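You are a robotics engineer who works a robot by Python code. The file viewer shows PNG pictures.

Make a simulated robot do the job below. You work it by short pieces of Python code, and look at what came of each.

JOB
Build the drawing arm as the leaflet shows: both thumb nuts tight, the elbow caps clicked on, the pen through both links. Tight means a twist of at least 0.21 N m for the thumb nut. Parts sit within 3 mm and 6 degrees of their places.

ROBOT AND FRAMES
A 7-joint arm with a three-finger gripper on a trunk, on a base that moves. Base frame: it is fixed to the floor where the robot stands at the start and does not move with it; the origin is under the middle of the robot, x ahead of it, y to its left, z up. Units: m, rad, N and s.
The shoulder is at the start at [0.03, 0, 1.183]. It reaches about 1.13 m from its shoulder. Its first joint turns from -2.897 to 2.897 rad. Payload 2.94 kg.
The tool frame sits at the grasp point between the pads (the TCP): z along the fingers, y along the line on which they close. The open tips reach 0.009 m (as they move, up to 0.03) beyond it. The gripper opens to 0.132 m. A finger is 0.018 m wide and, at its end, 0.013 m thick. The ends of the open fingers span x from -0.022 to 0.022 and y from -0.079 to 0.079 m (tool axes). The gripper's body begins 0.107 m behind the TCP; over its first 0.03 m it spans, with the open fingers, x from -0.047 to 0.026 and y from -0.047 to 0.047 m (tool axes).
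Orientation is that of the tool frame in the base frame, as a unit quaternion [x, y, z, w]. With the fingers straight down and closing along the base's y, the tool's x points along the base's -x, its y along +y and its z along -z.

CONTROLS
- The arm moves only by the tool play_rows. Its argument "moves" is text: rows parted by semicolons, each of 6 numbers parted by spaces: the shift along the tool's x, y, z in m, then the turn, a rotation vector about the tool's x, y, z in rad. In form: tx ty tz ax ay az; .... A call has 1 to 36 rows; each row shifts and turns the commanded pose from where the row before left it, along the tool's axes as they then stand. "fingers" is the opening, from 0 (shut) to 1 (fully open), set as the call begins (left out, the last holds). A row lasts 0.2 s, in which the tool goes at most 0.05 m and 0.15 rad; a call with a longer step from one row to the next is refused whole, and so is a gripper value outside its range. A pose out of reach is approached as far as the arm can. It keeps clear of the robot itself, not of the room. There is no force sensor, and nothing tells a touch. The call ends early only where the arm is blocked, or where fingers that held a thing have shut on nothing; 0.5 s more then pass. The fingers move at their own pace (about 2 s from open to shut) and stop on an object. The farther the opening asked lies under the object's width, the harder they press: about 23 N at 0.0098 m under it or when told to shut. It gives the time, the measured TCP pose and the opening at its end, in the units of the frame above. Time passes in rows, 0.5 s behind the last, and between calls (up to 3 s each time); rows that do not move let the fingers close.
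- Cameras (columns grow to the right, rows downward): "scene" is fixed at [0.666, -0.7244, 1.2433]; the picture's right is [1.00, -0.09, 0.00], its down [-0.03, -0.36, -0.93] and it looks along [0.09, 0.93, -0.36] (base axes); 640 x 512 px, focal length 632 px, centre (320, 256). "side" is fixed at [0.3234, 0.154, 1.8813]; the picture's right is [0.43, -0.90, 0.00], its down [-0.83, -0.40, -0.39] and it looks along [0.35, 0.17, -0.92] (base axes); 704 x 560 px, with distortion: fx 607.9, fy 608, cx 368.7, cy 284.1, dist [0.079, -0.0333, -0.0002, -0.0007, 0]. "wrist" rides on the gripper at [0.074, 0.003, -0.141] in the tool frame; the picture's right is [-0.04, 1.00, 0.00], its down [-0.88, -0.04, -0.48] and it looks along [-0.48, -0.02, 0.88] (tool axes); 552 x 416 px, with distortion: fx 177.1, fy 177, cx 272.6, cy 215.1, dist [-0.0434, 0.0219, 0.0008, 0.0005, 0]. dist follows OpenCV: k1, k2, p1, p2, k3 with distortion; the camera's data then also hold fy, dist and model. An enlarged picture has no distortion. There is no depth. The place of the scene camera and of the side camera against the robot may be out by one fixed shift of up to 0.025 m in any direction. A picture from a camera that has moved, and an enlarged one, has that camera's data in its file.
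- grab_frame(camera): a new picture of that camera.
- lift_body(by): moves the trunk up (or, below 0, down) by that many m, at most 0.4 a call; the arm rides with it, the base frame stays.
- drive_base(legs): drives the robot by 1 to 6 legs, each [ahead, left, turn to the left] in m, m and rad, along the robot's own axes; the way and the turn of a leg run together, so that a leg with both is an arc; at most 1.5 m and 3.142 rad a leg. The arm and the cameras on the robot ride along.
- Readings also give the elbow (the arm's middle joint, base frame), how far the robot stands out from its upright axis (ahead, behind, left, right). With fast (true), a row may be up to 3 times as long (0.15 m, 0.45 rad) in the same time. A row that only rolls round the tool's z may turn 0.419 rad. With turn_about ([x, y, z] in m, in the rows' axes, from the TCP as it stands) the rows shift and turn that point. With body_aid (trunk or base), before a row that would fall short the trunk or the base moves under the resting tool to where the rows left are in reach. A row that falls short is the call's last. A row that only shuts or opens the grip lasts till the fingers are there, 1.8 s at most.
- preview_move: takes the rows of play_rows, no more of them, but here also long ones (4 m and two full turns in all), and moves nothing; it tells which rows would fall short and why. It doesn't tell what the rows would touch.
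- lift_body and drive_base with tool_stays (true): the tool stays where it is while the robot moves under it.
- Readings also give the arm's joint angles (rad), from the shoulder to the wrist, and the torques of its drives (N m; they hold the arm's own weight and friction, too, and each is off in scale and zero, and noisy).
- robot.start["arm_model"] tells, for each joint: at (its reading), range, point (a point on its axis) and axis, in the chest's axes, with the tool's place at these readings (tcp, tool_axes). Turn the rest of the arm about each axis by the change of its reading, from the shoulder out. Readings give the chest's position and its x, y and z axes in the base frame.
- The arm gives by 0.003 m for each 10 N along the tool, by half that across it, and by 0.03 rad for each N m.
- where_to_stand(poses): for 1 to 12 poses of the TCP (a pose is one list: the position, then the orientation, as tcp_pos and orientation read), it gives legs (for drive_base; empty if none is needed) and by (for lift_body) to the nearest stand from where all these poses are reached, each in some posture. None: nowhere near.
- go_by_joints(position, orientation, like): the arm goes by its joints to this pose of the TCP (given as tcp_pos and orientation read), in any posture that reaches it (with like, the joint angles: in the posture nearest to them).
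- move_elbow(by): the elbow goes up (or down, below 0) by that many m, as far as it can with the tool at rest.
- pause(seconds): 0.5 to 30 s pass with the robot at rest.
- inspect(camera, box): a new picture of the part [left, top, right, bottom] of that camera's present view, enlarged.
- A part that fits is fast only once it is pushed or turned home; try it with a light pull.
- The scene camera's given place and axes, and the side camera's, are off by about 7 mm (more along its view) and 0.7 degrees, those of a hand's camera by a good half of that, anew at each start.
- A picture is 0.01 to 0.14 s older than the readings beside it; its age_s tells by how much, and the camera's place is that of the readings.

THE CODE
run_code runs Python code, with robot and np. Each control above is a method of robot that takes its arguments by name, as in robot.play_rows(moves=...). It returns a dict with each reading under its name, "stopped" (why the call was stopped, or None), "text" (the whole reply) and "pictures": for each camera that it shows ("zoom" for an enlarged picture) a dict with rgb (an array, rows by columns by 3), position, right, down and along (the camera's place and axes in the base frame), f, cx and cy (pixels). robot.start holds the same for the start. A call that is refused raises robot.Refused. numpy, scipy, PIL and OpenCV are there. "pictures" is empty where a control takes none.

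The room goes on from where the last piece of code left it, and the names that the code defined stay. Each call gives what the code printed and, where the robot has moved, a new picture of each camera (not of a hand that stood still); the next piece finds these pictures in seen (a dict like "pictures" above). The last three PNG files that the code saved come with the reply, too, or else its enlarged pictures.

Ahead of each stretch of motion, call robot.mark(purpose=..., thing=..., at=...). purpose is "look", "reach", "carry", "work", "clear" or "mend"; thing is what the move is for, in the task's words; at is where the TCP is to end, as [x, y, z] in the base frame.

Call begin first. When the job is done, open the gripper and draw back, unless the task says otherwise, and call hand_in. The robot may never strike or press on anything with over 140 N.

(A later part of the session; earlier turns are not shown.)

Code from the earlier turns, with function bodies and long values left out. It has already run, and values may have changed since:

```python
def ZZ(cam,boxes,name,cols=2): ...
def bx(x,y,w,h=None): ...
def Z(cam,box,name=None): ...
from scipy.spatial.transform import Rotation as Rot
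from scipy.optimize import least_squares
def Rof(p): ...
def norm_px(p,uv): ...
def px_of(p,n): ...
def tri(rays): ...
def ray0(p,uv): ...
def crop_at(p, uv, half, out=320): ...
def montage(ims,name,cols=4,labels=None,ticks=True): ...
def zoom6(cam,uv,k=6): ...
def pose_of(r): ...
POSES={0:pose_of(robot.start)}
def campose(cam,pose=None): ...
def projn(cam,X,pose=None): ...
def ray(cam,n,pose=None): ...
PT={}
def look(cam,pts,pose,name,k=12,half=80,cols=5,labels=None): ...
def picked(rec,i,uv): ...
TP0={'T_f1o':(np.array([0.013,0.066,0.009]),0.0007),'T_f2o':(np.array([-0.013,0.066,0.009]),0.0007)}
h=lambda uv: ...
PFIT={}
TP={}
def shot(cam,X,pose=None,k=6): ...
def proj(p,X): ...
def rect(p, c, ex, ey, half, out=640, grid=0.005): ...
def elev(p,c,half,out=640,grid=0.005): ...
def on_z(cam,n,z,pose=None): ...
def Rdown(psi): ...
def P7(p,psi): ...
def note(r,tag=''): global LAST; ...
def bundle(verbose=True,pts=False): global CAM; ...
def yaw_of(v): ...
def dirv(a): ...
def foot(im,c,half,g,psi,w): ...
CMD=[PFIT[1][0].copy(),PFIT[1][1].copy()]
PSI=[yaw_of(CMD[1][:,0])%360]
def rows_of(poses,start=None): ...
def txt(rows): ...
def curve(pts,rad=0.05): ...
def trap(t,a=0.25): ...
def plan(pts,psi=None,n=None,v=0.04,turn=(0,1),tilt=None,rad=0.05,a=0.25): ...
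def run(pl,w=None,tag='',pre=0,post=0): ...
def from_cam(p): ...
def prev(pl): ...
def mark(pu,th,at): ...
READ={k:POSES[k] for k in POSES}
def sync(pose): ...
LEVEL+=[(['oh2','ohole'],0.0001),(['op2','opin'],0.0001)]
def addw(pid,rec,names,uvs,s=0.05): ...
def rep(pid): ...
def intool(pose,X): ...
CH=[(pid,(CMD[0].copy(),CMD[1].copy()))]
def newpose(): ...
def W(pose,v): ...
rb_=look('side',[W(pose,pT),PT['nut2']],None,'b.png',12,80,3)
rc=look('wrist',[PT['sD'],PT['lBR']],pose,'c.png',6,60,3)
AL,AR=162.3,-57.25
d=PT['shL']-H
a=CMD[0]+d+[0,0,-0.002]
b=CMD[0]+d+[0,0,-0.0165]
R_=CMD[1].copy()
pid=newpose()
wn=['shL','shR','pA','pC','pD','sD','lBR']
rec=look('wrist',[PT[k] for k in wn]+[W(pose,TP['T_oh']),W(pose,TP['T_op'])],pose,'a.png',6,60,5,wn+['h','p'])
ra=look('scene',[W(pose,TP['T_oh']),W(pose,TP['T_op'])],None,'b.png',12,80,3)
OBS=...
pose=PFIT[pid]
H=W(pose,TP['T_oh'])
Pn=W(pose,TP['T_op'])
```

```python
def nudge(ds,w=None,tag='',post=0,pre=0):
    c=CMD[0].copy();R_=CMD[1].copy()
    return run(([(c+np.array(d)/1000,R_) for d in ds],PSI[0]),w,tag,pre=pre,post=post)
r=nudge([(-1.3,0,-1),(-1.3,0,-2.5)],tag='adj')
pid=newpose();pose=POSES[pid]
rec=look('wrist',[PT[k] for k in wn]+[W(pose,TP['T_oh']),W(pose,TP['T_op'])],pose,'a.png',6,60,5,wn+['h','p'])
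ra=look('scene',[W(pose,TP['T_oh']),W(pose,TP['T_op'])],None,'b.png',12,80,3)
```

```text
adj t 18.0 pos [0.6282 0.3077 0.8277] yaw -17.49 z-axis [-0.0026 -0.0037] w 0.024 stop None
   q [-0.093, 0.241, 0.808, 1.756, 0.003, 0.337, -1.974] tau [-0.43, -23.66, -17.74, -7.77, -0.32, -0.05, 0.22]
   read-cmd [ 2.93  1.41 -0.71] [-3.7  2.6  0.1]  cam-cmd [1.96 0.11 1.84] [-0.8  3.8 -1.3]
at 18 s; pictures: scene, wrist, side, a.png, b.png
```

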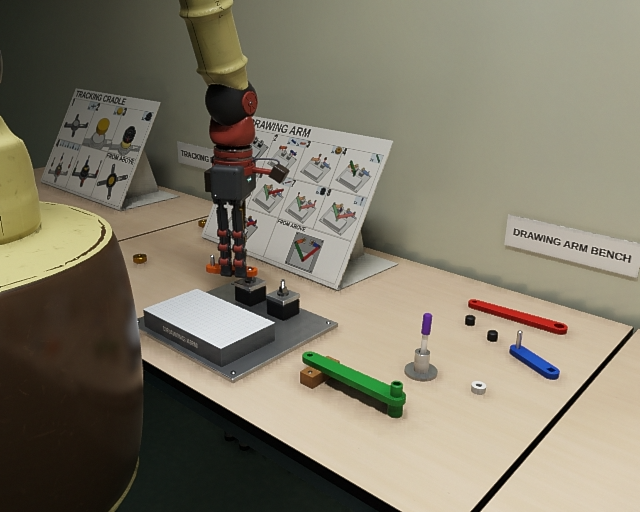

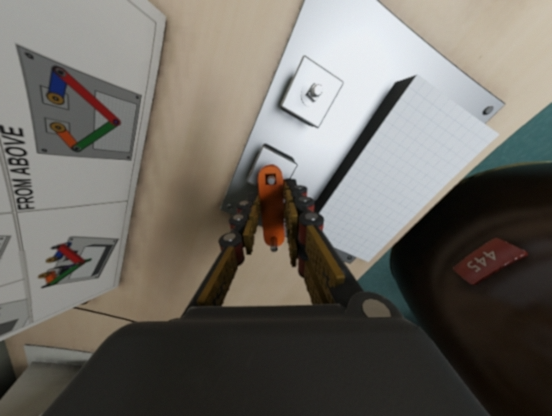

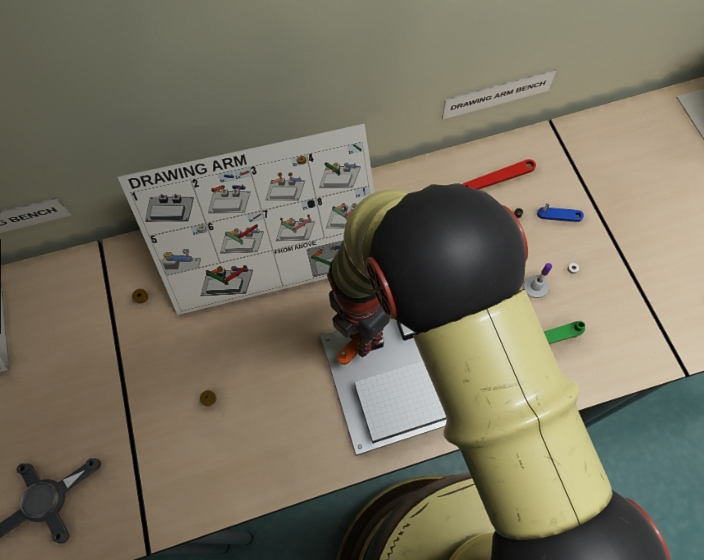

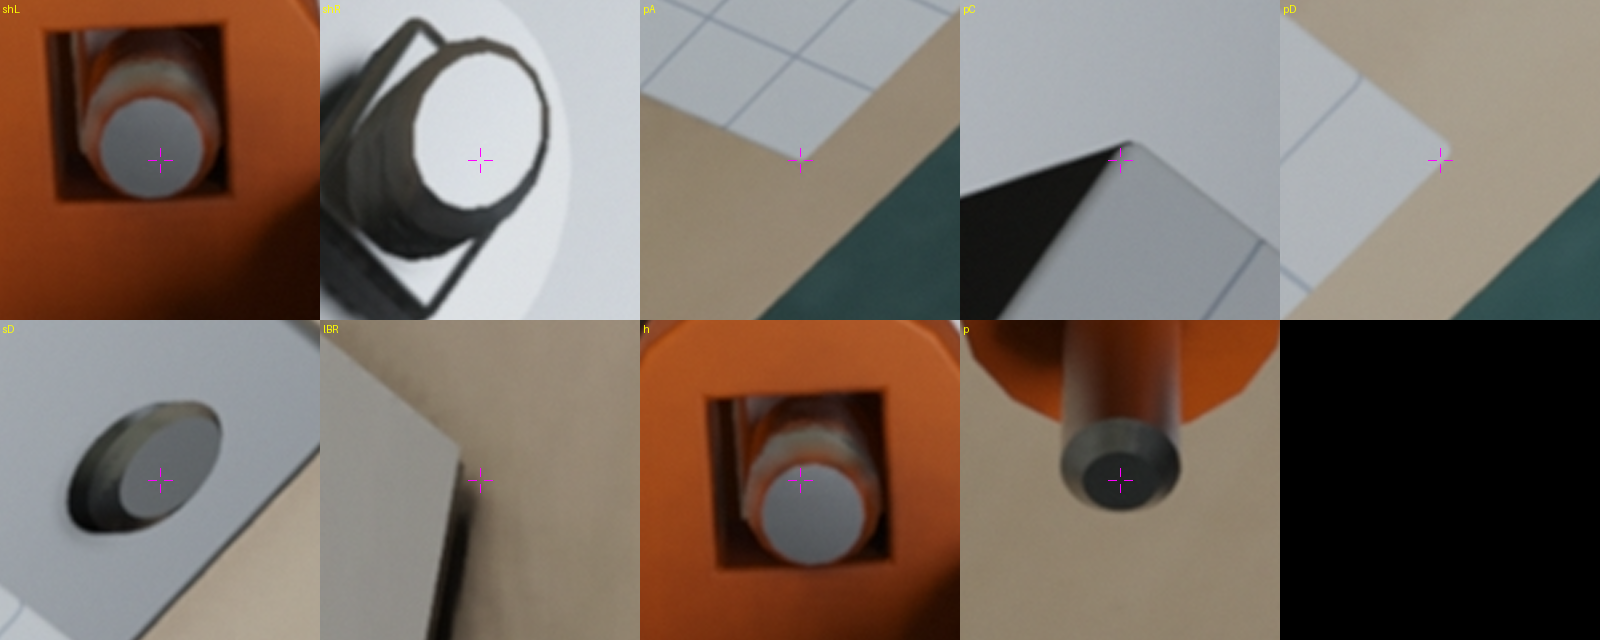

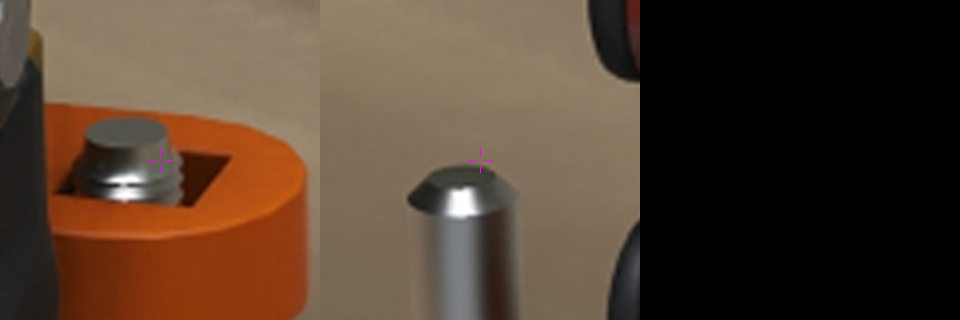

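```python
addw(pid,rec,wn,[(152,147),(478,130),None,None,None,(170,466)]);addw(pid,rec,wn,[None,None,(801,162),(1131,138),(1455,149),None,(461,445)],0.15)
OBS+=[('wrist',pid,'T_oh',picked(rec,7,(800,481)),.05/177),('wrist',pid,'T_op',picked(rec,8,(1119.5,480.5)),.05/177),('scene',pid,'T_oh',picked(ra,0,(146,174.5)),.08/620),('scene',pid,'T_op',picked(ra,1,(463,177)),.08/620)]
bundle();rep(pid);pose=PFIT[pid]
H=W(pose,TP['T_oh']);Pn=W(pose,TP['T_op']);print((H-PT['shL'])*1000,yaw_of(Pn-H),pose[1].T@(H-PT['shL'])*1000)
```

```text
cost 45.653075184523004 n 211
wrist [  0.6823   2.6468  -2.3167  -0.7573 -10.8477  -0.3442] [0.2289 0.2534 0.25   0.8395 1.1737 1.6844]
pose 0 [ 0.05 -1.17  0.02 -0.48 -0.9  -0.34]
pose 1 [ 0.91  1.08  0.17 -0.63 -0.13  0.85]
pose 2 [ 0.24 -0.65 -0.09 -1.26  0.03  0.08]
pose 3 [ 0.64  0.56 -0.3  -1.7   0.26 -0.45]
pose 4 [-0.95 -0.28  0.28  2.03 -0.46 -1.39]
pose 5 [-0.66  0.02  0.38 -0.09  0.14 -0.23]
pose 6 [ 0.7   0.51  0.48  0.8  -0.06 -0.08]
pose 7 [-0.94 -0.03 -0.91 -1.12 -1.    0.76]
true [0.6263 0.3064 0.8293] yaw -17.53 z-axis [-0.0028 -0.0019] true-cmd [1.01 0.07 0.92] [-1.9  2.8 -0.6]
[ 1.1766  0.4717 -3.4072] 162.52054116792283 [ 0.9869 -0.8133  3.403 ]
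at 18 s; pictures: none, as the robot has not moved
```

```python
r=nudge([(-1.2,-0.5,0),(-1.2,-0.5,-0.5),(-1.2,-0.5,-2.6)],tag='adj')
pid=newpose();pose=POSES[pid]
rec=look('wrist',[PT[k] for k in wn]+[W(pose,TP['T_oh']),W(pose,TP['T_op'])],pose,'a.png',6,60,5,wn+['h','p'])
ra=look('scene',[W(pose,TP['T_oh']),W(pose,TP['T_op'])],None,'b.png',12,80,3)
```

```text
adj t 18.9 pos [0.6259 0.3068 0.8238] yaw -17.38 z-axis [-0.0026 -0.0037] w 0.024 stop None
   q [-0.094, 0.248, 0.813, 1.754, 0.0, 0.328, -1.969] tau [-0.17, -24.17, -17.56, -7.62, -0.15, 0.05, 0.14]
   read-cmd [ 1.83  1.01 -2.01] [-3.7  2.6  2.1]  cam-cmd [ 0.57 -0.62 -0.73] [-3.8  1.1 -2.8]
at 19 s; pictures: scene, wrist, side, a.png, b.png
```

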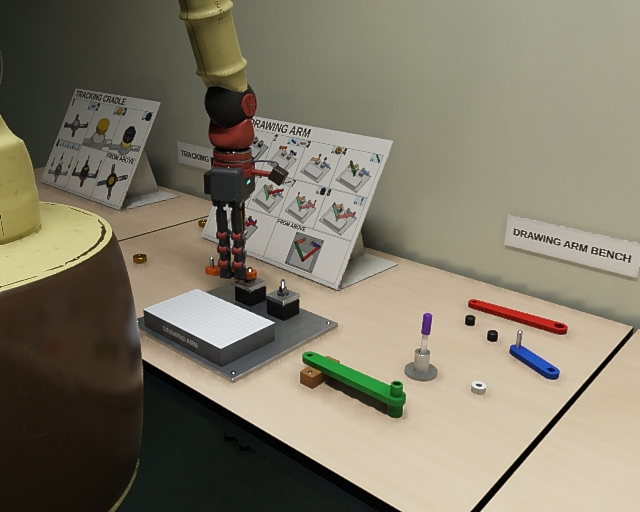

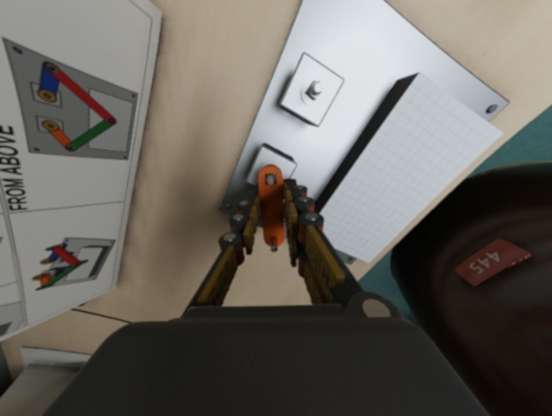

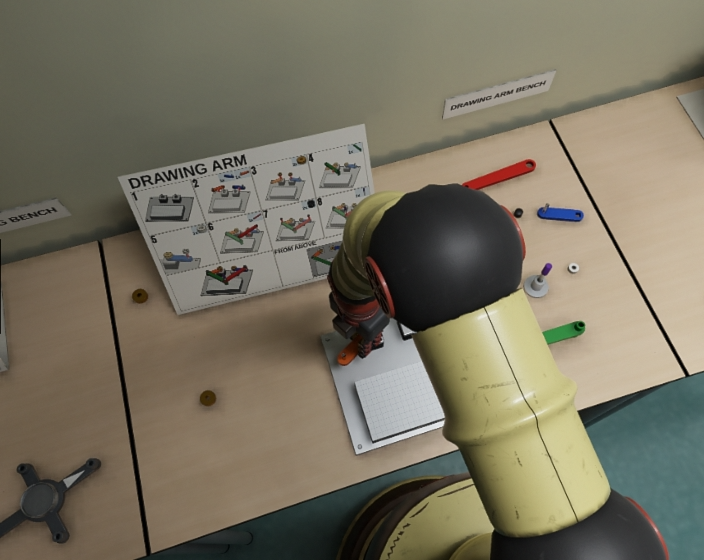

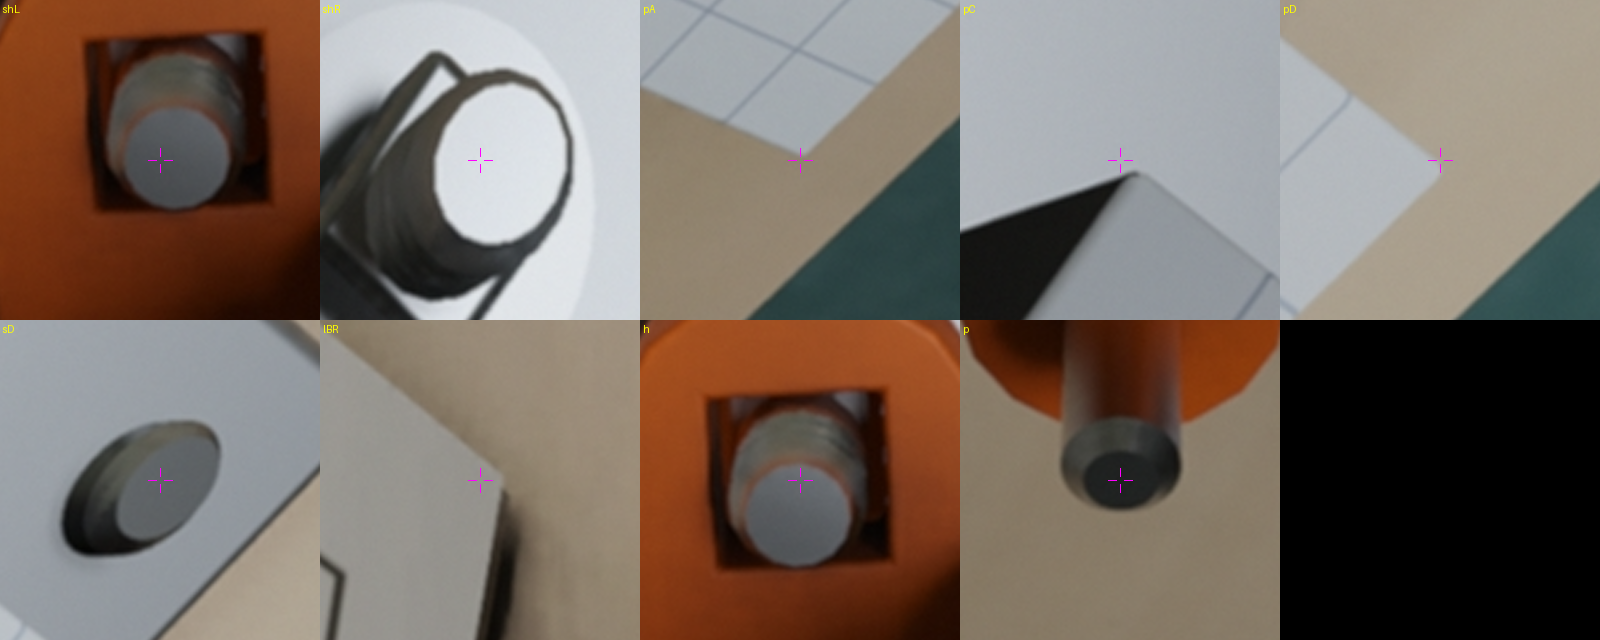

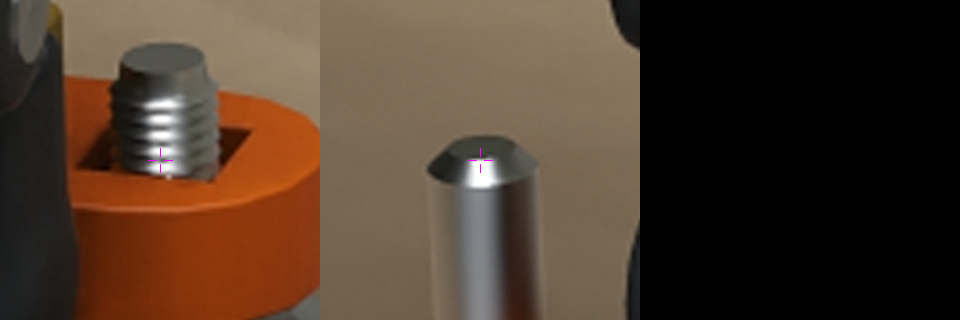

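```python
def locate(pid,obs,keep=False):
    p0=POSES[pid]
    def mk(x): return p0[0]+x[:3],Rot.from_rotvec(x[3:]).as_matrix()@p0[1]
    def res(x):
        q=mk(x);r=list(x[:3]/0.0008)+list(x[3:]/0.0012)
        for cam,X,n,s,tool in obs: r+=list((projn(cam,W(q,X) if tool else X,q)[0]-n)/s)
        return np.array(r)
    s=least_squares(res,np.zeros(6),x_scale=0.001,loss='soft_l1',f_scale=2.5);PFIT[pid]=mk(s.x)
    print('loc',np.round(s.x*1000,2),'maxres %.1f'%np.abs(s.fun[6:]).max());rep(pid);return PFIT[pid]
pose=locate(pid,[('wrist',PT[wn[i]],picked(rec,i,uv),s/177,0) for i,uv,s in [(0,(177,158),.05),(1,(500,163),.05),(5,(167,487),.05),(2,(804,157),.15),(3,(1136,169),.15),(4,(1447,170),.15),(6,(505,476),.15)]]+[('scene',TP['T_op'],picked(ra,1,(482,149)),.08/620,1)])
H=W(pose,TP['T_oh']);print((H-PT['shL'])*1000)
dz=(PT['shL'][2]-0.013-H[2])*1000-0.3
r=nudge([(0,0,dz*0.4),(0,0,dz*0.8),(0,0,dz)],tag='seat')
pid=newpose();pose=POSES[pid]
EL=PT['shL']+0.07*dirv(AL)+[0,0,-0.013+0.0197]
ra=look('scene',[PT['shL']-[0,0,0.013],EL],None,'b.png',12,80,3);rb_=look('side',[EL],None,'c.png',12,80,3)
Z('scene',bx(235,275,70),'a.png');None
```

```text
loc [0.32 0.81 0.48 0.67 0.59 1.93] maxres 1.3
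true [0.625  0.306  0.8256] yaw -17.55 z-axis [-0.0017 -0.0031] true-cmd [ 0.89  0.19 -0.24] [-3.1  1.7 -0.9]
[-0.1236  0.0616 -7.1397]
seat t 19.8 pos [0.6269 0.3075 0.8192] yaw -17.49 z-axis [ 0. -0.] w 0.024 stop None
   q [-0.096, 0.253, 0.819, 1.752, -0.005, 0.312, -1.963] tau [-0.61, -22.14, -16.14, -6.23, -0.06, 0.59, 0.22]
   read-cmd [ 2.83  1.71 -0.45] [0.  0.  0.1]  cam-cmd [0.14 0.32 1.93] [-0.8 -1.5  1.3]
at 20 s; pictures: scene, wrist, side, b.png, c.png, a.png
```

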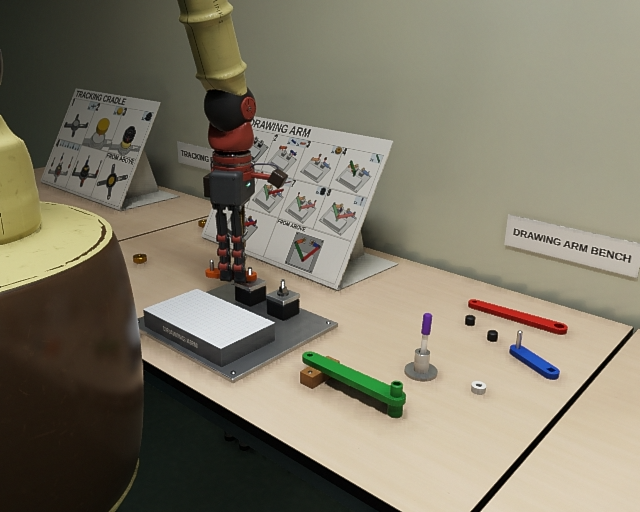

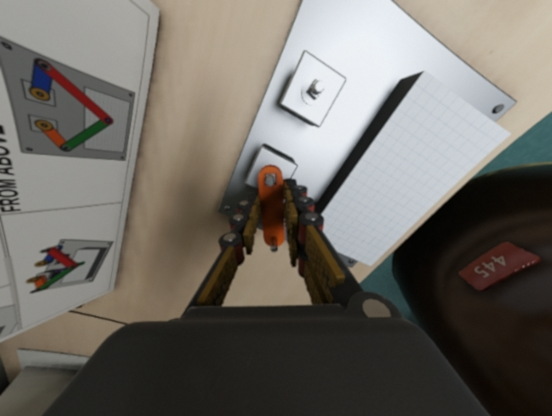

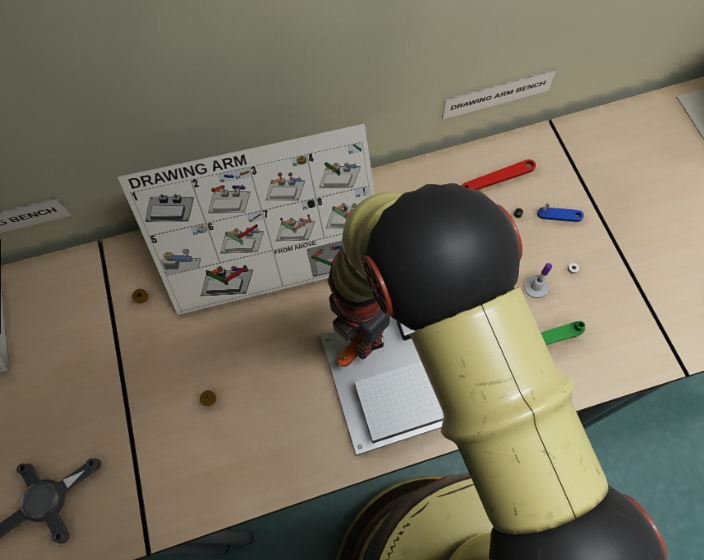

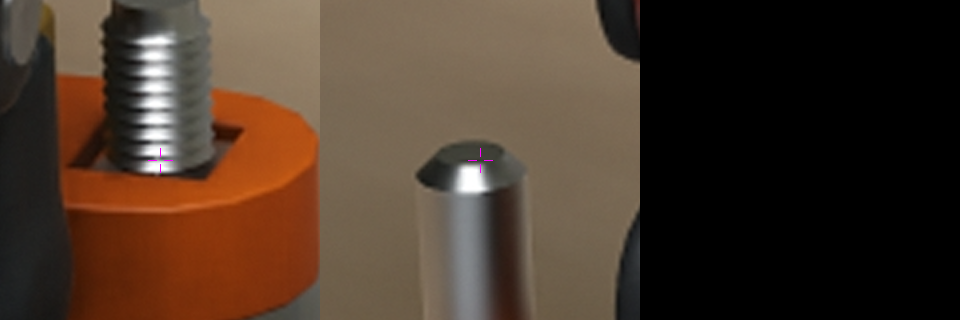

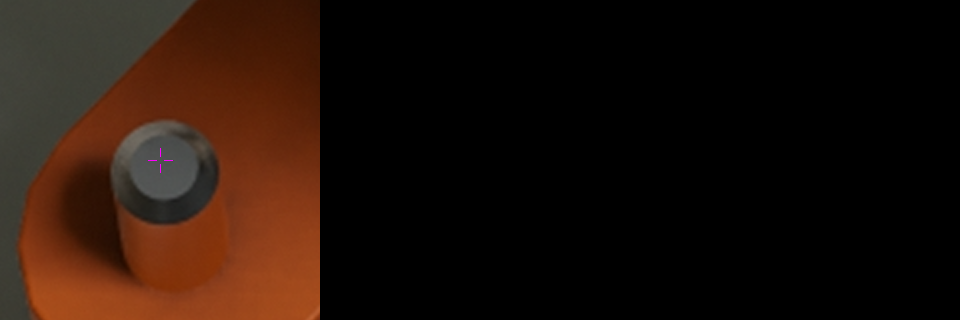

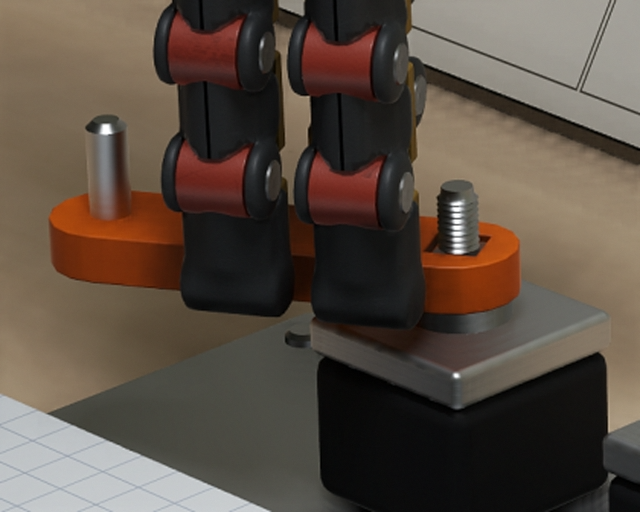

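```python
db=PT['bpin']-PT['bhole'];ab=yaw_of(db);gb=PT['bhole']+0.025*dirv(ab);ZT=PT['bhole'][2]-0.010;print(ab,gb,ZT)
mark('clear','orange crank',CMD[0])
r=nudge([(0,0,0),(0,0,0)],0.038,'open')
mark('reach','blue crank',[gb[0],gb[1],0.795])
c=CMD[0]
r=run(plan([[c[0],c[1],0.90],[gb[0],gb[1],0.885],[gb[0],gb[1],0.795]],ab+180,turn=(0.22,0.85),rad=0.04),None,'pre-blue')
pid=newpose();pose=POSES[pid]
wn=['bhole','bpin','spacer','pen','gboss']
rec=look('wrist',[PT[k] for k in wn],pose,'a.png',6,60,5,wn)
Z('scene',bx(235,275,70),'b.png');None
```

```text
109.77531869205463 [1.0753 0.0508 0.7491] 0.7390607179196963
open t 21.0 pos [0.6247 0.3062 0.8192] yaw -17.36 z-axis [-0.0003 -0.002 ] w 0.038 stop None
   q [-0.096, 0.253, 0.82, 1.752, -0.007, 0.312, -1.962] tau [0.12, -23.31, -17.73, -7.69, -0.27, 0.1, 0.16]
   read-cmd [ 0.63  0.41 -0.45] [-2.   0.3  2.4]  cam-cmd [ 0.54 -1.44  0.74] [-2.1 -2.2  1. ]
pre-blue t 26.4 pos [1.0771 0.0521 0.7942] yaw -70.21 z-axis [-0.0012 -0.0016] w 0.038 stop None
   q [0.658, 0.937, 0.435, 0.949, -0.002, 0.817, -1.799] tau [0.51, -38.83, -23.36, -13.18, -0.36, 0.12, 0.19]
   read-cmd [ 1.77  1.31 -0.8 ] [-1.6  1.2  0.3]  cam-cmd [ 2.19 -0.21 -0.39] [-2.8  0.2 -1. ]
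at 26 s; pictures: scene, wrist, side, a.png, b.png
```

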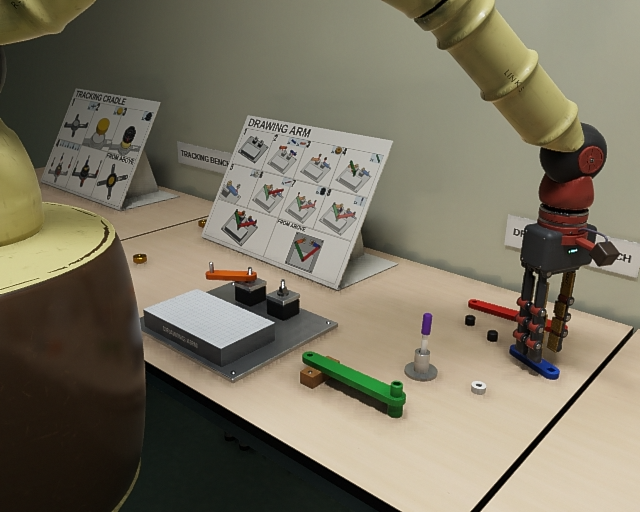

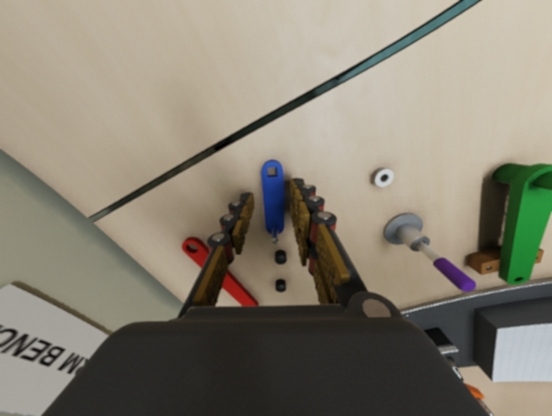

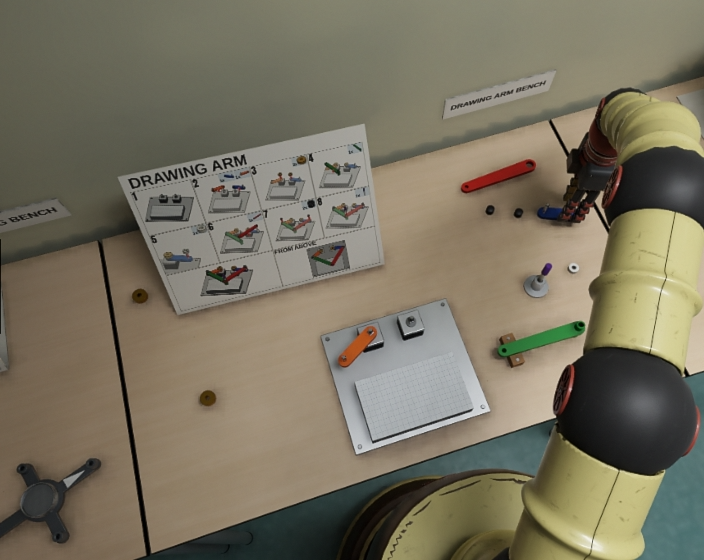

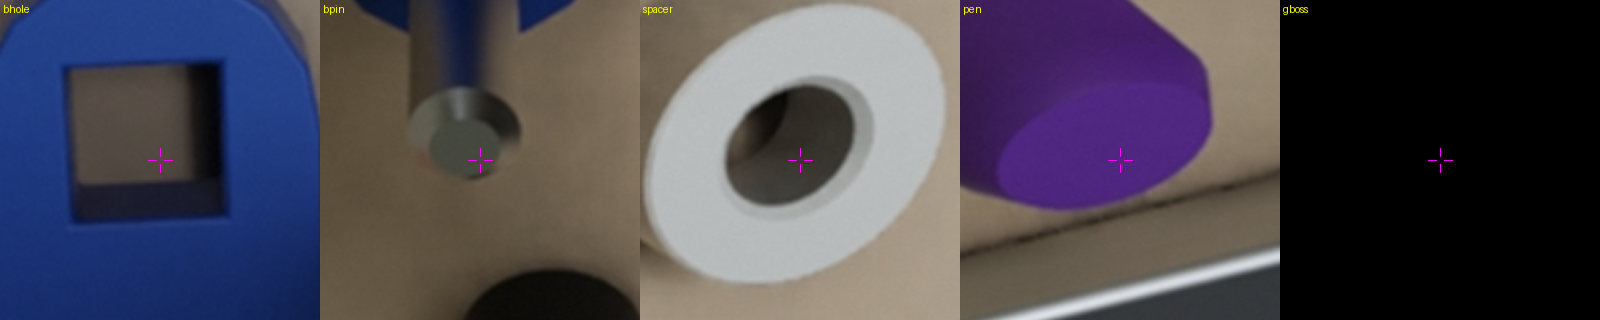

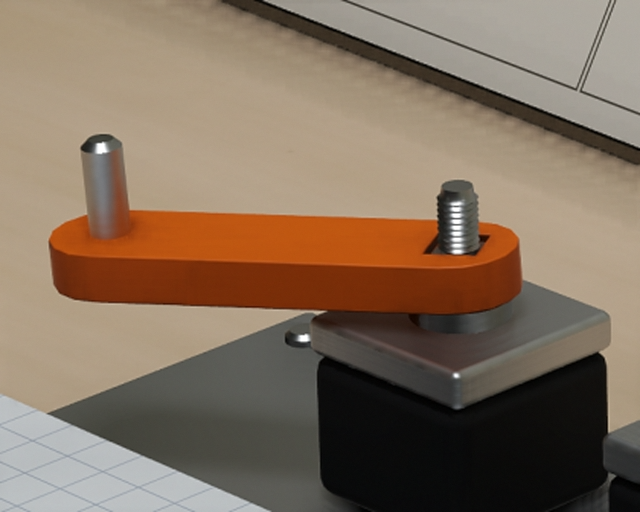

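```python
addw(pid,rec,wn,[(147,142),(465,149),(790,145),(1105,146)])
SIGP,SIGR=0.0007,0.0012
bundle();rep(pid);pose=PFIT[pid]
db=PT['bpin']-PT['bhole'];ab=yaw_of(db);gb=PT['bhole']+0.025*dirv(ab);ZT=PT['bhole'][2]-0.010;gb[2]=ZT+0.0312
e=pose[0]-CMD[0];print(gb,ab,e)
mark('reach','blue crank',gb)
r=run(plan([gb-e],ab+360-180,n=4),None,'down')
r=nudge([(0,0,0)],0.013,'grip',post=1)
pid=newpose();pose=POSES[pid]
wn=['bhole','bpin','spacer','pen','rb']
rec=look('wrist',[PT[k] for k in wn],pose,'a.png',6,60,5,wn)
```

```text
cost 56.41640829053185 n 219
wrist [  0.6258   2.7112  -2.3102  -0.8055 -11.2943   0.1148] [0.2016 0.2019 0.2431 0.5961 0.7914 1.1247]
pose 0 [ 0.02 -1.06  0.01 -0.32 -0.77 -0.44]
pose 1 [ 1.04  0.93  0.17 -0.41 -0.04  0.76]
pose 2 [ 0.25 -0.72 -0.14 -0.75  0.05 -0.01]
pose 3 [ 0.67  0.5  -0.38 -1.05  0.46 -0.16]
pose 4 [-0.96 -0.34  0.36  1.3  -0.08 -1.41]
pose 5 [-0.32 -0.03  0.38 -0.14  0.17 -0.31]
pose 6 [ 1.04  0.45  0.48  0.72 -0.04 -0.17]
pose 7 [-0.6  -0.1  -0.89 -1.08 -0.82  0.69]
pose 10 [-1.14  0.33 -0.02  0.36  0.61  0.63]
true [1.0764 0.0509 0.7946] yaw -70.25 z-axis [-0.0008 -0.0025] true-cmd [ 1.05  0.12 -0.41] [-2.5  0.8 -0.4]
[1.0754 0.0503 0.7703] 109.63375384579221 [ 0.001   0.0001 -0.0004]
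down t 27.7 pos [1.076  0.0514 0.7698] yaw -70.21 z-axis [-0.0039 -0.0021] w 0.0379 stop None
   q [0.658, 0.976, 0.438, 0.93, -0.002, 0.796, -1.801] tau [0.84, -38.97, -23.86, -13.07, -0.27, 0.05, 0.15]
   read-cmd [ 1.63  1.2  -0.89] [-2.1  3.9  2.7]  cam-cmd [ 0.28 -0.27  0.82] [-2.   2.2  4.2]
grip t 29.1 pos [1.0765 0.0514 0.7696] yaw -70.21 z-axis [-0.0056 -0.001 ] w 0.024 stop None
   q [0.658, 0.977, 0.436, 0.927, -0.002, 0.798, -1.801] tau [0.41, -39.83, -23.49, -12.58, -0.36, 0.07, 0.22]
   read-cmd [ 2.13  1.2  -1.09] [-1.   5.6  2.7]  cam-cmd [-1.76 -0.07 -0.76] [-3.7  3.9  2.9]
at 29 s; pictures: scene, wrist, side, a.png
```

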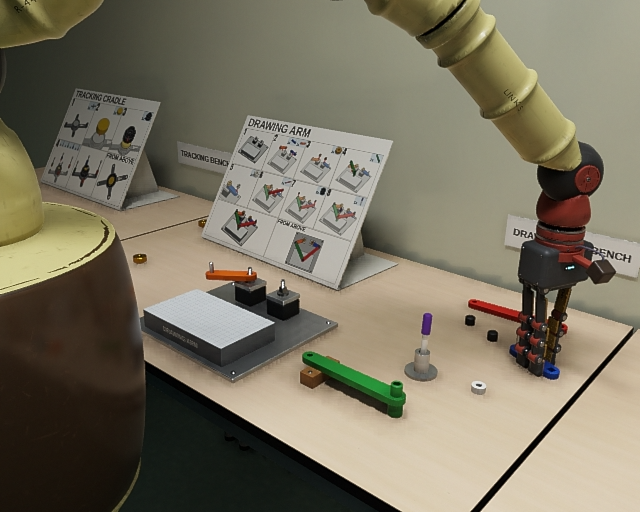

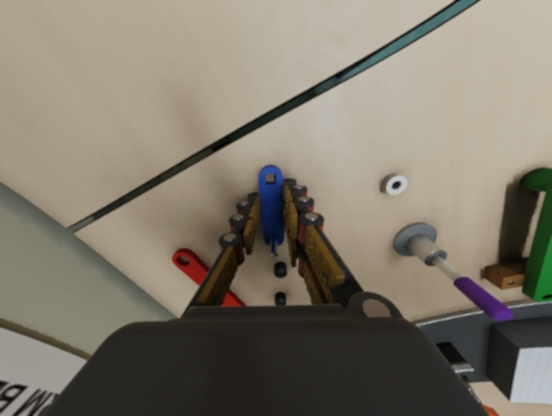

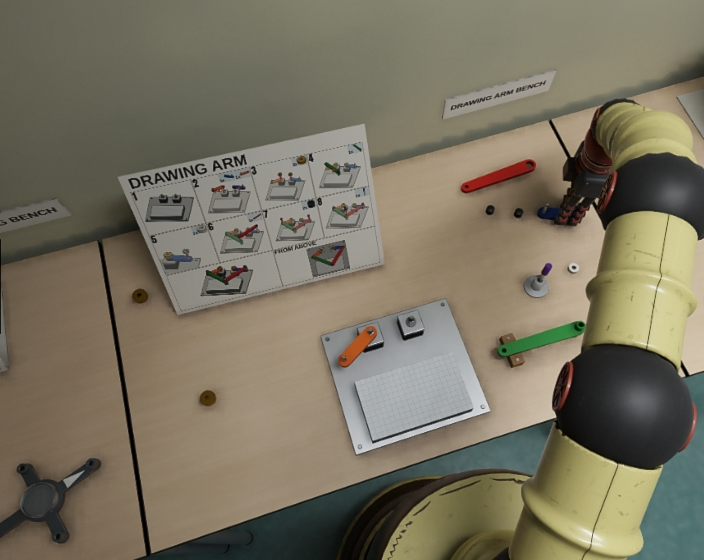

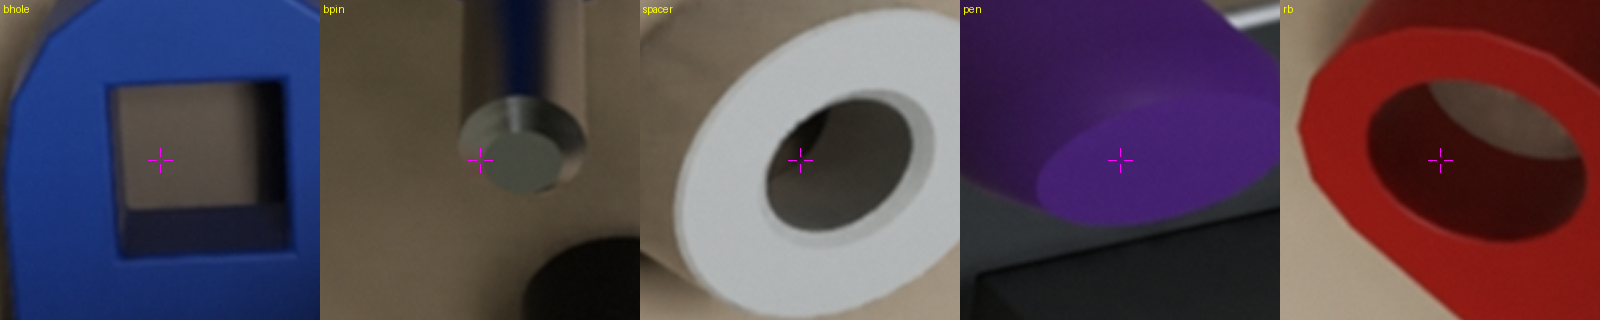

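```python
pose=locate(pid,[('wrist',PT[wn[i]],picked(rec,i,uv),s/177,0) for i,uv,s in [(2,(839,165),.05),(3,(1167,159),.15),(4,(1477,161),.08),(0,(200,169),.3),(1,(524,162),.3)]])
hT=intool(pose,on_z('wrist',picked(rec,0,(200,169)),PT['bhole'][2],pose));pT=intool(pose,on_z('wrist',picked(rec,1,(524,162)),PT['bpin'][2],pose));print(hT*1000,pT*1000)
tiltb=Rot.from_matrix(pose[1]@Rdown(yaw_of(pose[1][:,0])).T).as_rotvec();print(tiltb)
psiR=AR+180
tgt=PT['shR']+[0,0,0.010+0.004]-Rdown(psiR)@hT;c=CMD[0]
mark('carry','blue crank',tgt)
r=run(plan([[c[0],c[1],0.88],[tgt[0],tgt[1],0.89],tgt],psiR,turn=(0.1,0.92)),None,'over-shR')
pid=newpose();pose=POSES[pid]
wn=['shL','shR','pA','pB','pC','pD','sD','lBR']
rec=look('wrist',[PT[k] for k in wn]+[W(pose,hT),W(pose,pT)],pose,'a.png',6,60,5,wn+['h','p'])
ra=look('scene',[W(pose,hT),W(pose,pT)],None,'b.png',12,80,3)
```

```text
loc [ 2.69  0.4   0.28  0.12 -0.2  -0.14] maxres 1.1
true [1.0753 0.0505 0.7702] yaw -70.21 z-axis [-0.0036 -0.0036] true-cmd [ 0.93  0.33 -0.49] [-3.5  3.7  2.7]
[24.9743 -0.3838 21.1722] [-45.0066  -0.0706  -8.6855]
[-0.0036  0.0036 -0.    ]
over-shR t 35.9 pos [0.7195 0.2201 0.8476] yaw 122.77 z-axis [-0.0037 -0.0026] w 0.024 stop None
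   q [0.188, 0.225, 0.78, 1.752, 0.003, 0.384, 1.581] tau [0.04, -23.88, -18.56, -8.53, -0.31, -0.1, 0.22]
   read-cmd [1.51 0.69 0.53] [-2.6  3.7  0.3]  cam-cmd [ 1.07 -0.61  0.19] [-3.3  4.2  0.6]
at 36 s; pictures: scene, wrist, side, a.png, b.png
```

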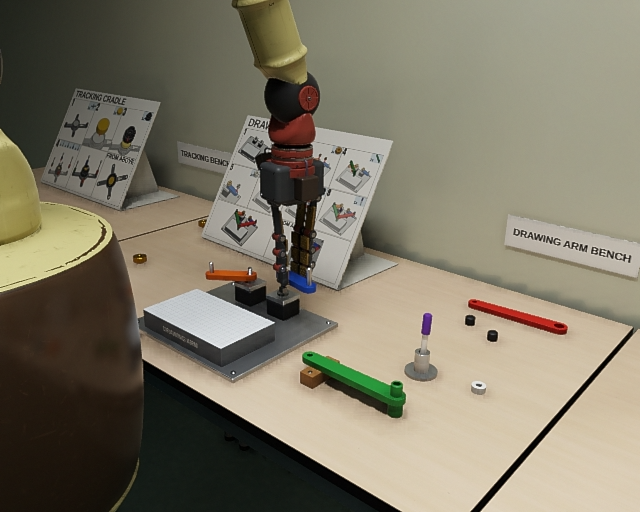

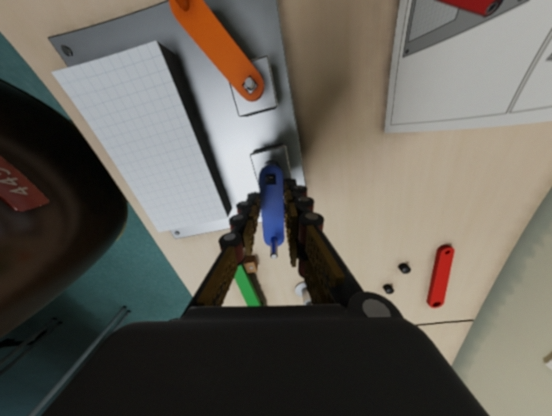

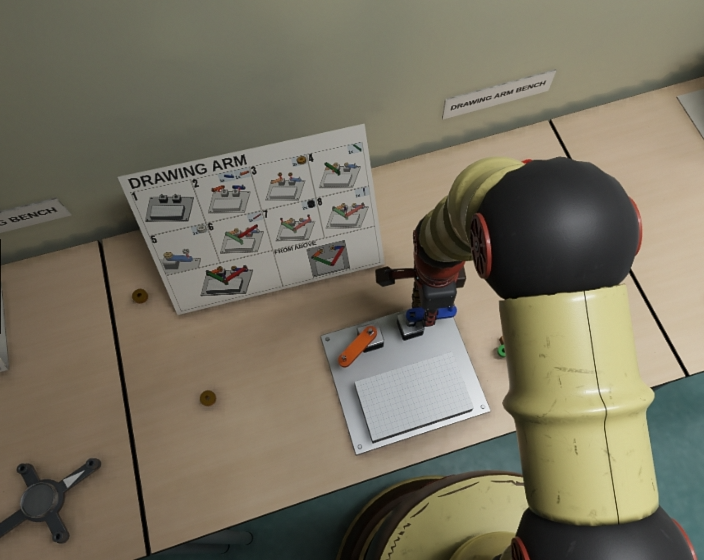

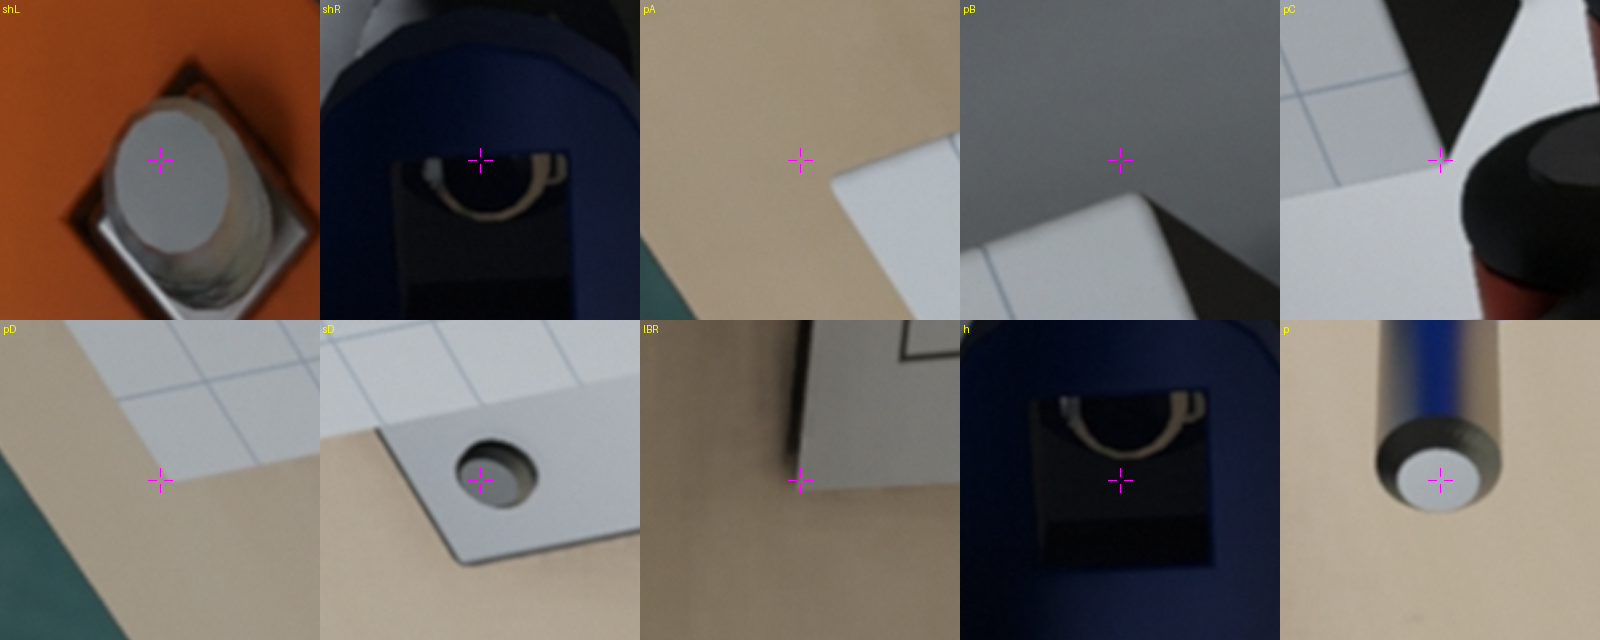

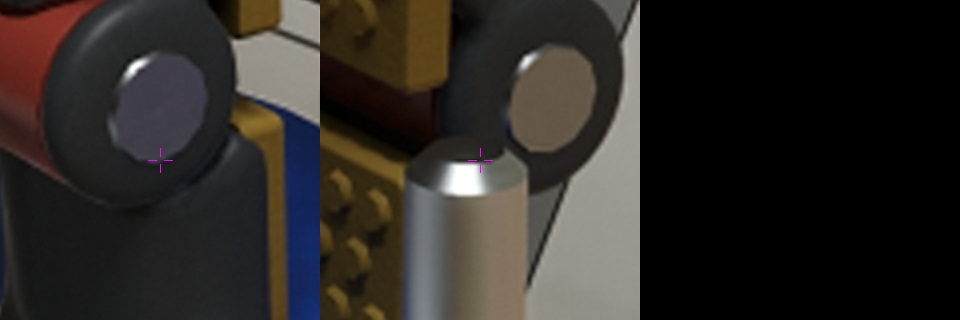

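```python
addw(pid,rec,wn,[(172,181),None,None,None,None,None,(490,482)]);addw(pid,rec,wn,[None,(489,166),(829,180),(1142,191),(1449,162),(170,485),None,(797,491)],0.15)
TP0['T_bh']=(hT,0.0003);TP0['T_bp']=(pT,0.0003)
OBS+=[('wrist',pid,'T_bh',picked(rec,8,(1121,480)),.08/177),('wrist',pid,'T_bp',picked(rec,9,(1438.5,480)),.05/177),('scene',pid,'T_bp',picked(ra,1,(465,150)),.1/620)]
bundle(False);rep(pid);pose=PFIT[pid]
H=W(pose,TP['T_bh']);Pn=W(pose,TP['T_bp']);print((H-PT['shR'])*1000,yaw_of(Pn-H),(Pn-H)*1000)
for k,c in CH:
    if k in PFIT: print(k,np.round((PFIT[k][0]-c[0])*1000,2),np.round(Rot.from_matrix(PFIT[k][1]@c[1].T).as_rotvec()*1000,1))
```

```text
true [0.7184 0.2191 0.848 ] yaw 122.77 z-axis [-0.0042 -0.0028] true-cmd [ 0.42 -0.29  0.9 ] [-2.8  4.2  0.4]
[ 0.2321 -0.2787 14.9666] -56.98975394244246 [ 38.1562 -58.7325  29.8243]
4 [ 1.01 -0.4   0.01] [ 2.3 -3.1  3.2]
5 [-1.1  -0.5   0.01] [-1.1  2.6 -1.3]
6 [ 0.49 -0.49  1.11] [-1.5  2.9 -0.9]
7 [1.43 0.01 0.84] [-1.9  3.  -0.7]
8 [ 0.89  0.19 -0.24] [-3.1  1.7 -0.9]
10 [ 1.16  0.02 -0.48] [-2.5  0.8 -0.3]
11 [ 0.93  0.33 -0.49] [-3.5  3.7  2.7]
12 [ 0.42 -0.29  0.9 ] [-2.8  4.2  0.4]
at 36 s; pictures: none, as the robot has not moved
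```

```python
mark('carry','blue crank',CMD[0]-[0,0,0.0275])
r=nudge([(-0.2,0.25,-2),(-0.2,0.25,-7),(-0.2,0.25,-13),(-0.2,0.25,-16.5),(-0.2,0.25,-17.5)],tag='thread')
pid=newpose();pose=POSES[pid]
rec=look('wrist',[PT[k] for k in wn]+[W(pose,hT),W(pose,pT)],pose,'a.png',6,60,5,wn+['h','p'])
ra=look('scene',[W(pose,pT)],None,'b.png',12,80,3)
```

```text
thread t 37.1 pos [0.7184 0.2216 0.8298] yaw 122.77 z-axis [-0.0037 -0.0026] w 0.024 stop None
   q [0.185, 0.258, 0.798, 1.733, 0.002, 0.353, 1.585] tau [0.0, -24.28, -18.11, -8.08, -0.23, -0.01, 0.16]
   read-cmd [0.61 1.94 0.23] [-2.6  3.7  0.3]  cam-cmd [-0.49 -0.43  1.24] [-3.   2.4  0.3]
at 37 s; pictures: scene, wrist, side, a.png, b.png
```

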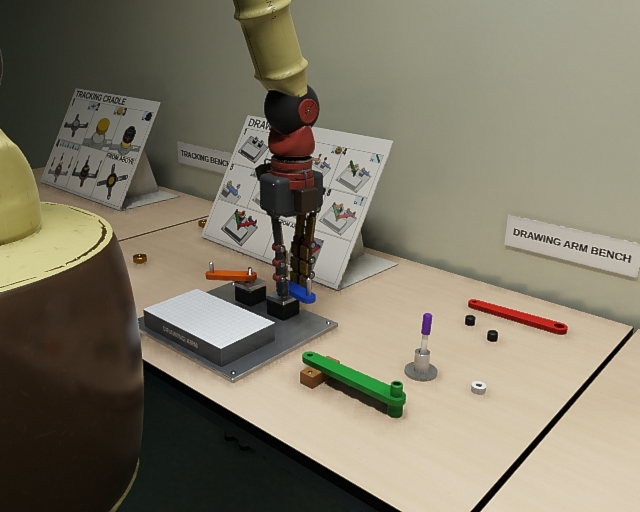

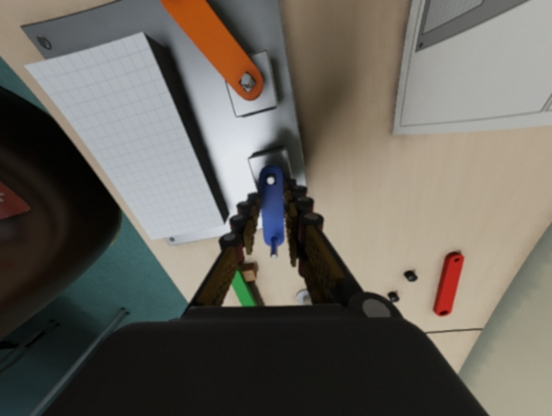

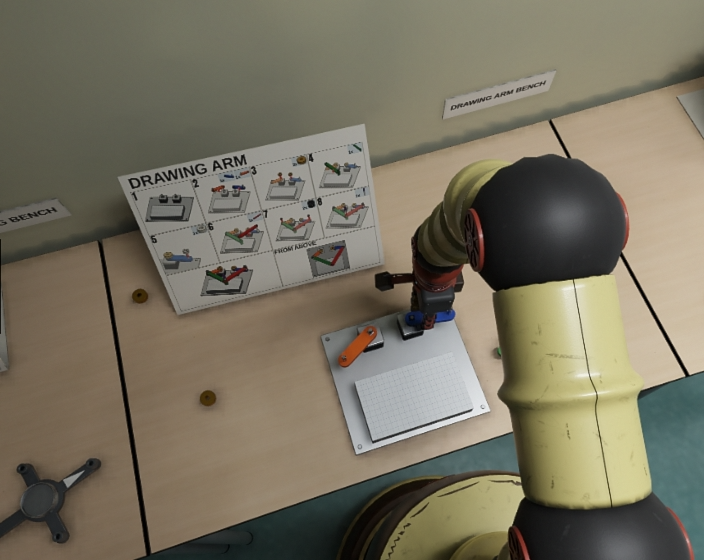

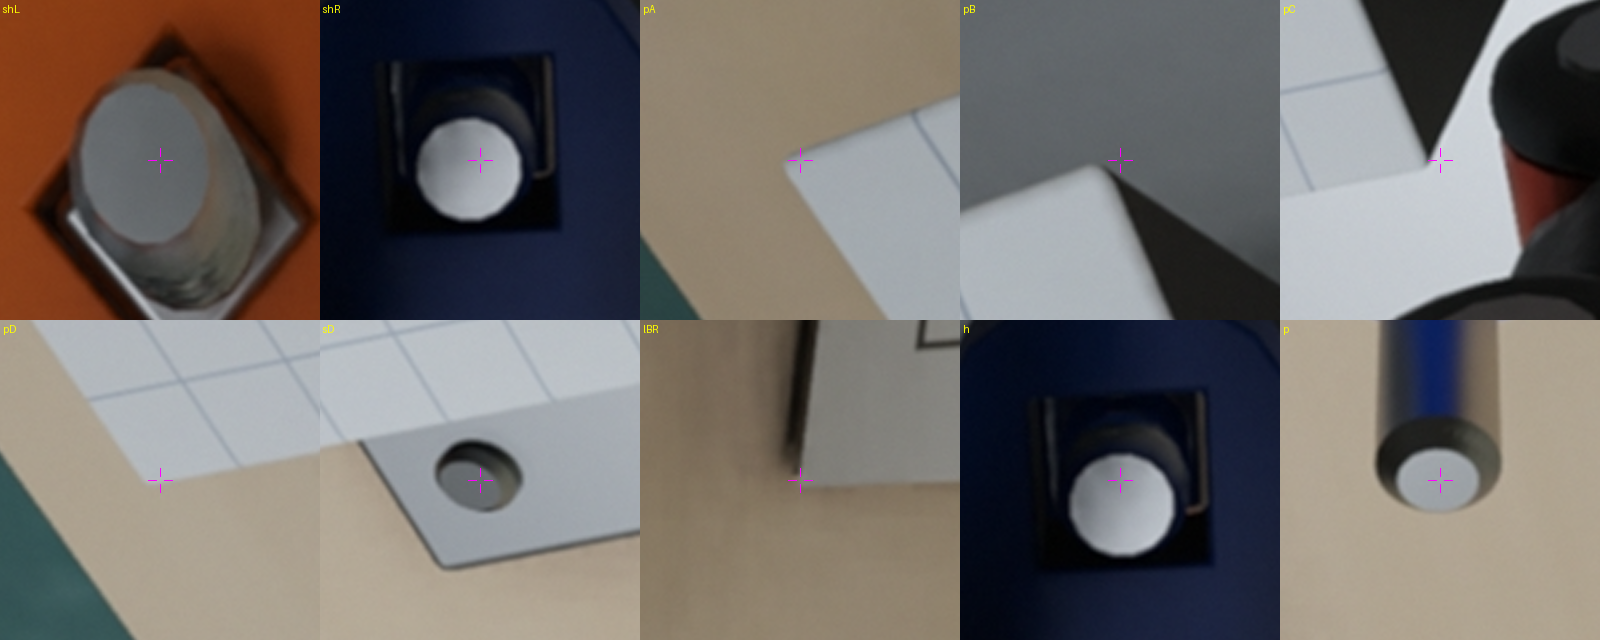

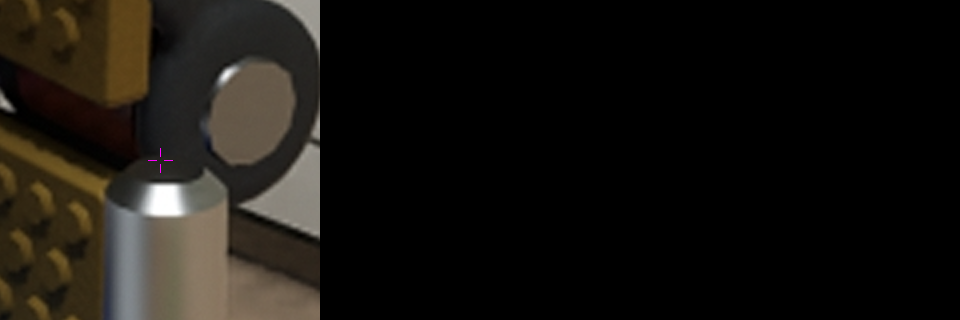

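```python
def wobs(rec,wn,L): return [('wrist',PT[wn[i]],picked(rec,i,uv),s/177,0) for i,uv,s in L]
pose=locate(pid,wobs(rec,wn,[(0,(146,162),.05),(1,(469.5,169),.05),(2,(780,162),.15),(3,(1103,161),.15),(4,(1429,168),.15),(5,(147,487),.15),(6,(470,484),.06),(7,(801,488),.15)])+[('scene',TP['T_bp'],picked(ra,0,(165,171)),.1/620,1)])
H=W(pose,TP['T_bh']);e=(H-PT['shR'])*1000;print(e,pose[1].T@e)
if np.abs(pose[1].T@e)[:2].max()<0.55:
    dz=-12.6-e[2]-0.2
    r=nudge([(-e[0],-e[1],-0.6),(-e[0],-e[1],-2.5),(-e[0],-e[1],dz*0.6),(-e[0],-e[1],dz*0.9),(-e[0],-e[1],dz)],tag='seat')
    ER=PT['shR']+0.07*dirv(AR)+[0,0,-0.0126+0.0298]
    ra=look('scene',[ER],None,'b.png',12,80,3)
    Z('scene',bx(290,295,70),'a.png')
```

```text
loc [ 0.45  0.54 -0.91 -0.34  1.35  0.81] maxres 1.5
true [0.7177 0.2198 0.8299] yaw 122.81 z-axis [-0.0037 -0.0034] true-cmd [-0.04  0.11  0.33] [-3.4  3.7  1.1]
[-0.4309  0.3542 -3.1278] [ 0.5337 -0.1547  3.1282]
seat t 38.2 pos [0.7186 0.2205 0.8191] yaw 122.77 z-axis [-0.0027 -0.0008] w 0.024 stop None
   q [0.185, 0.276, 0.806, 1.723, 0.003, 0.335, 1.583] tau [-0.02, -22.35, -15.99, -6.43, -0.38, 0.12, 0.32]
   read-cmd [ 0.38  1.2  -0.8 ] [-0.8  2.7  0.3]  cam-cmd [-0.8   0.19  1.05] [-1.5  1.4  1.8]
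at 38 s; pictures: scene, wrist, side, b.png, a.png
```

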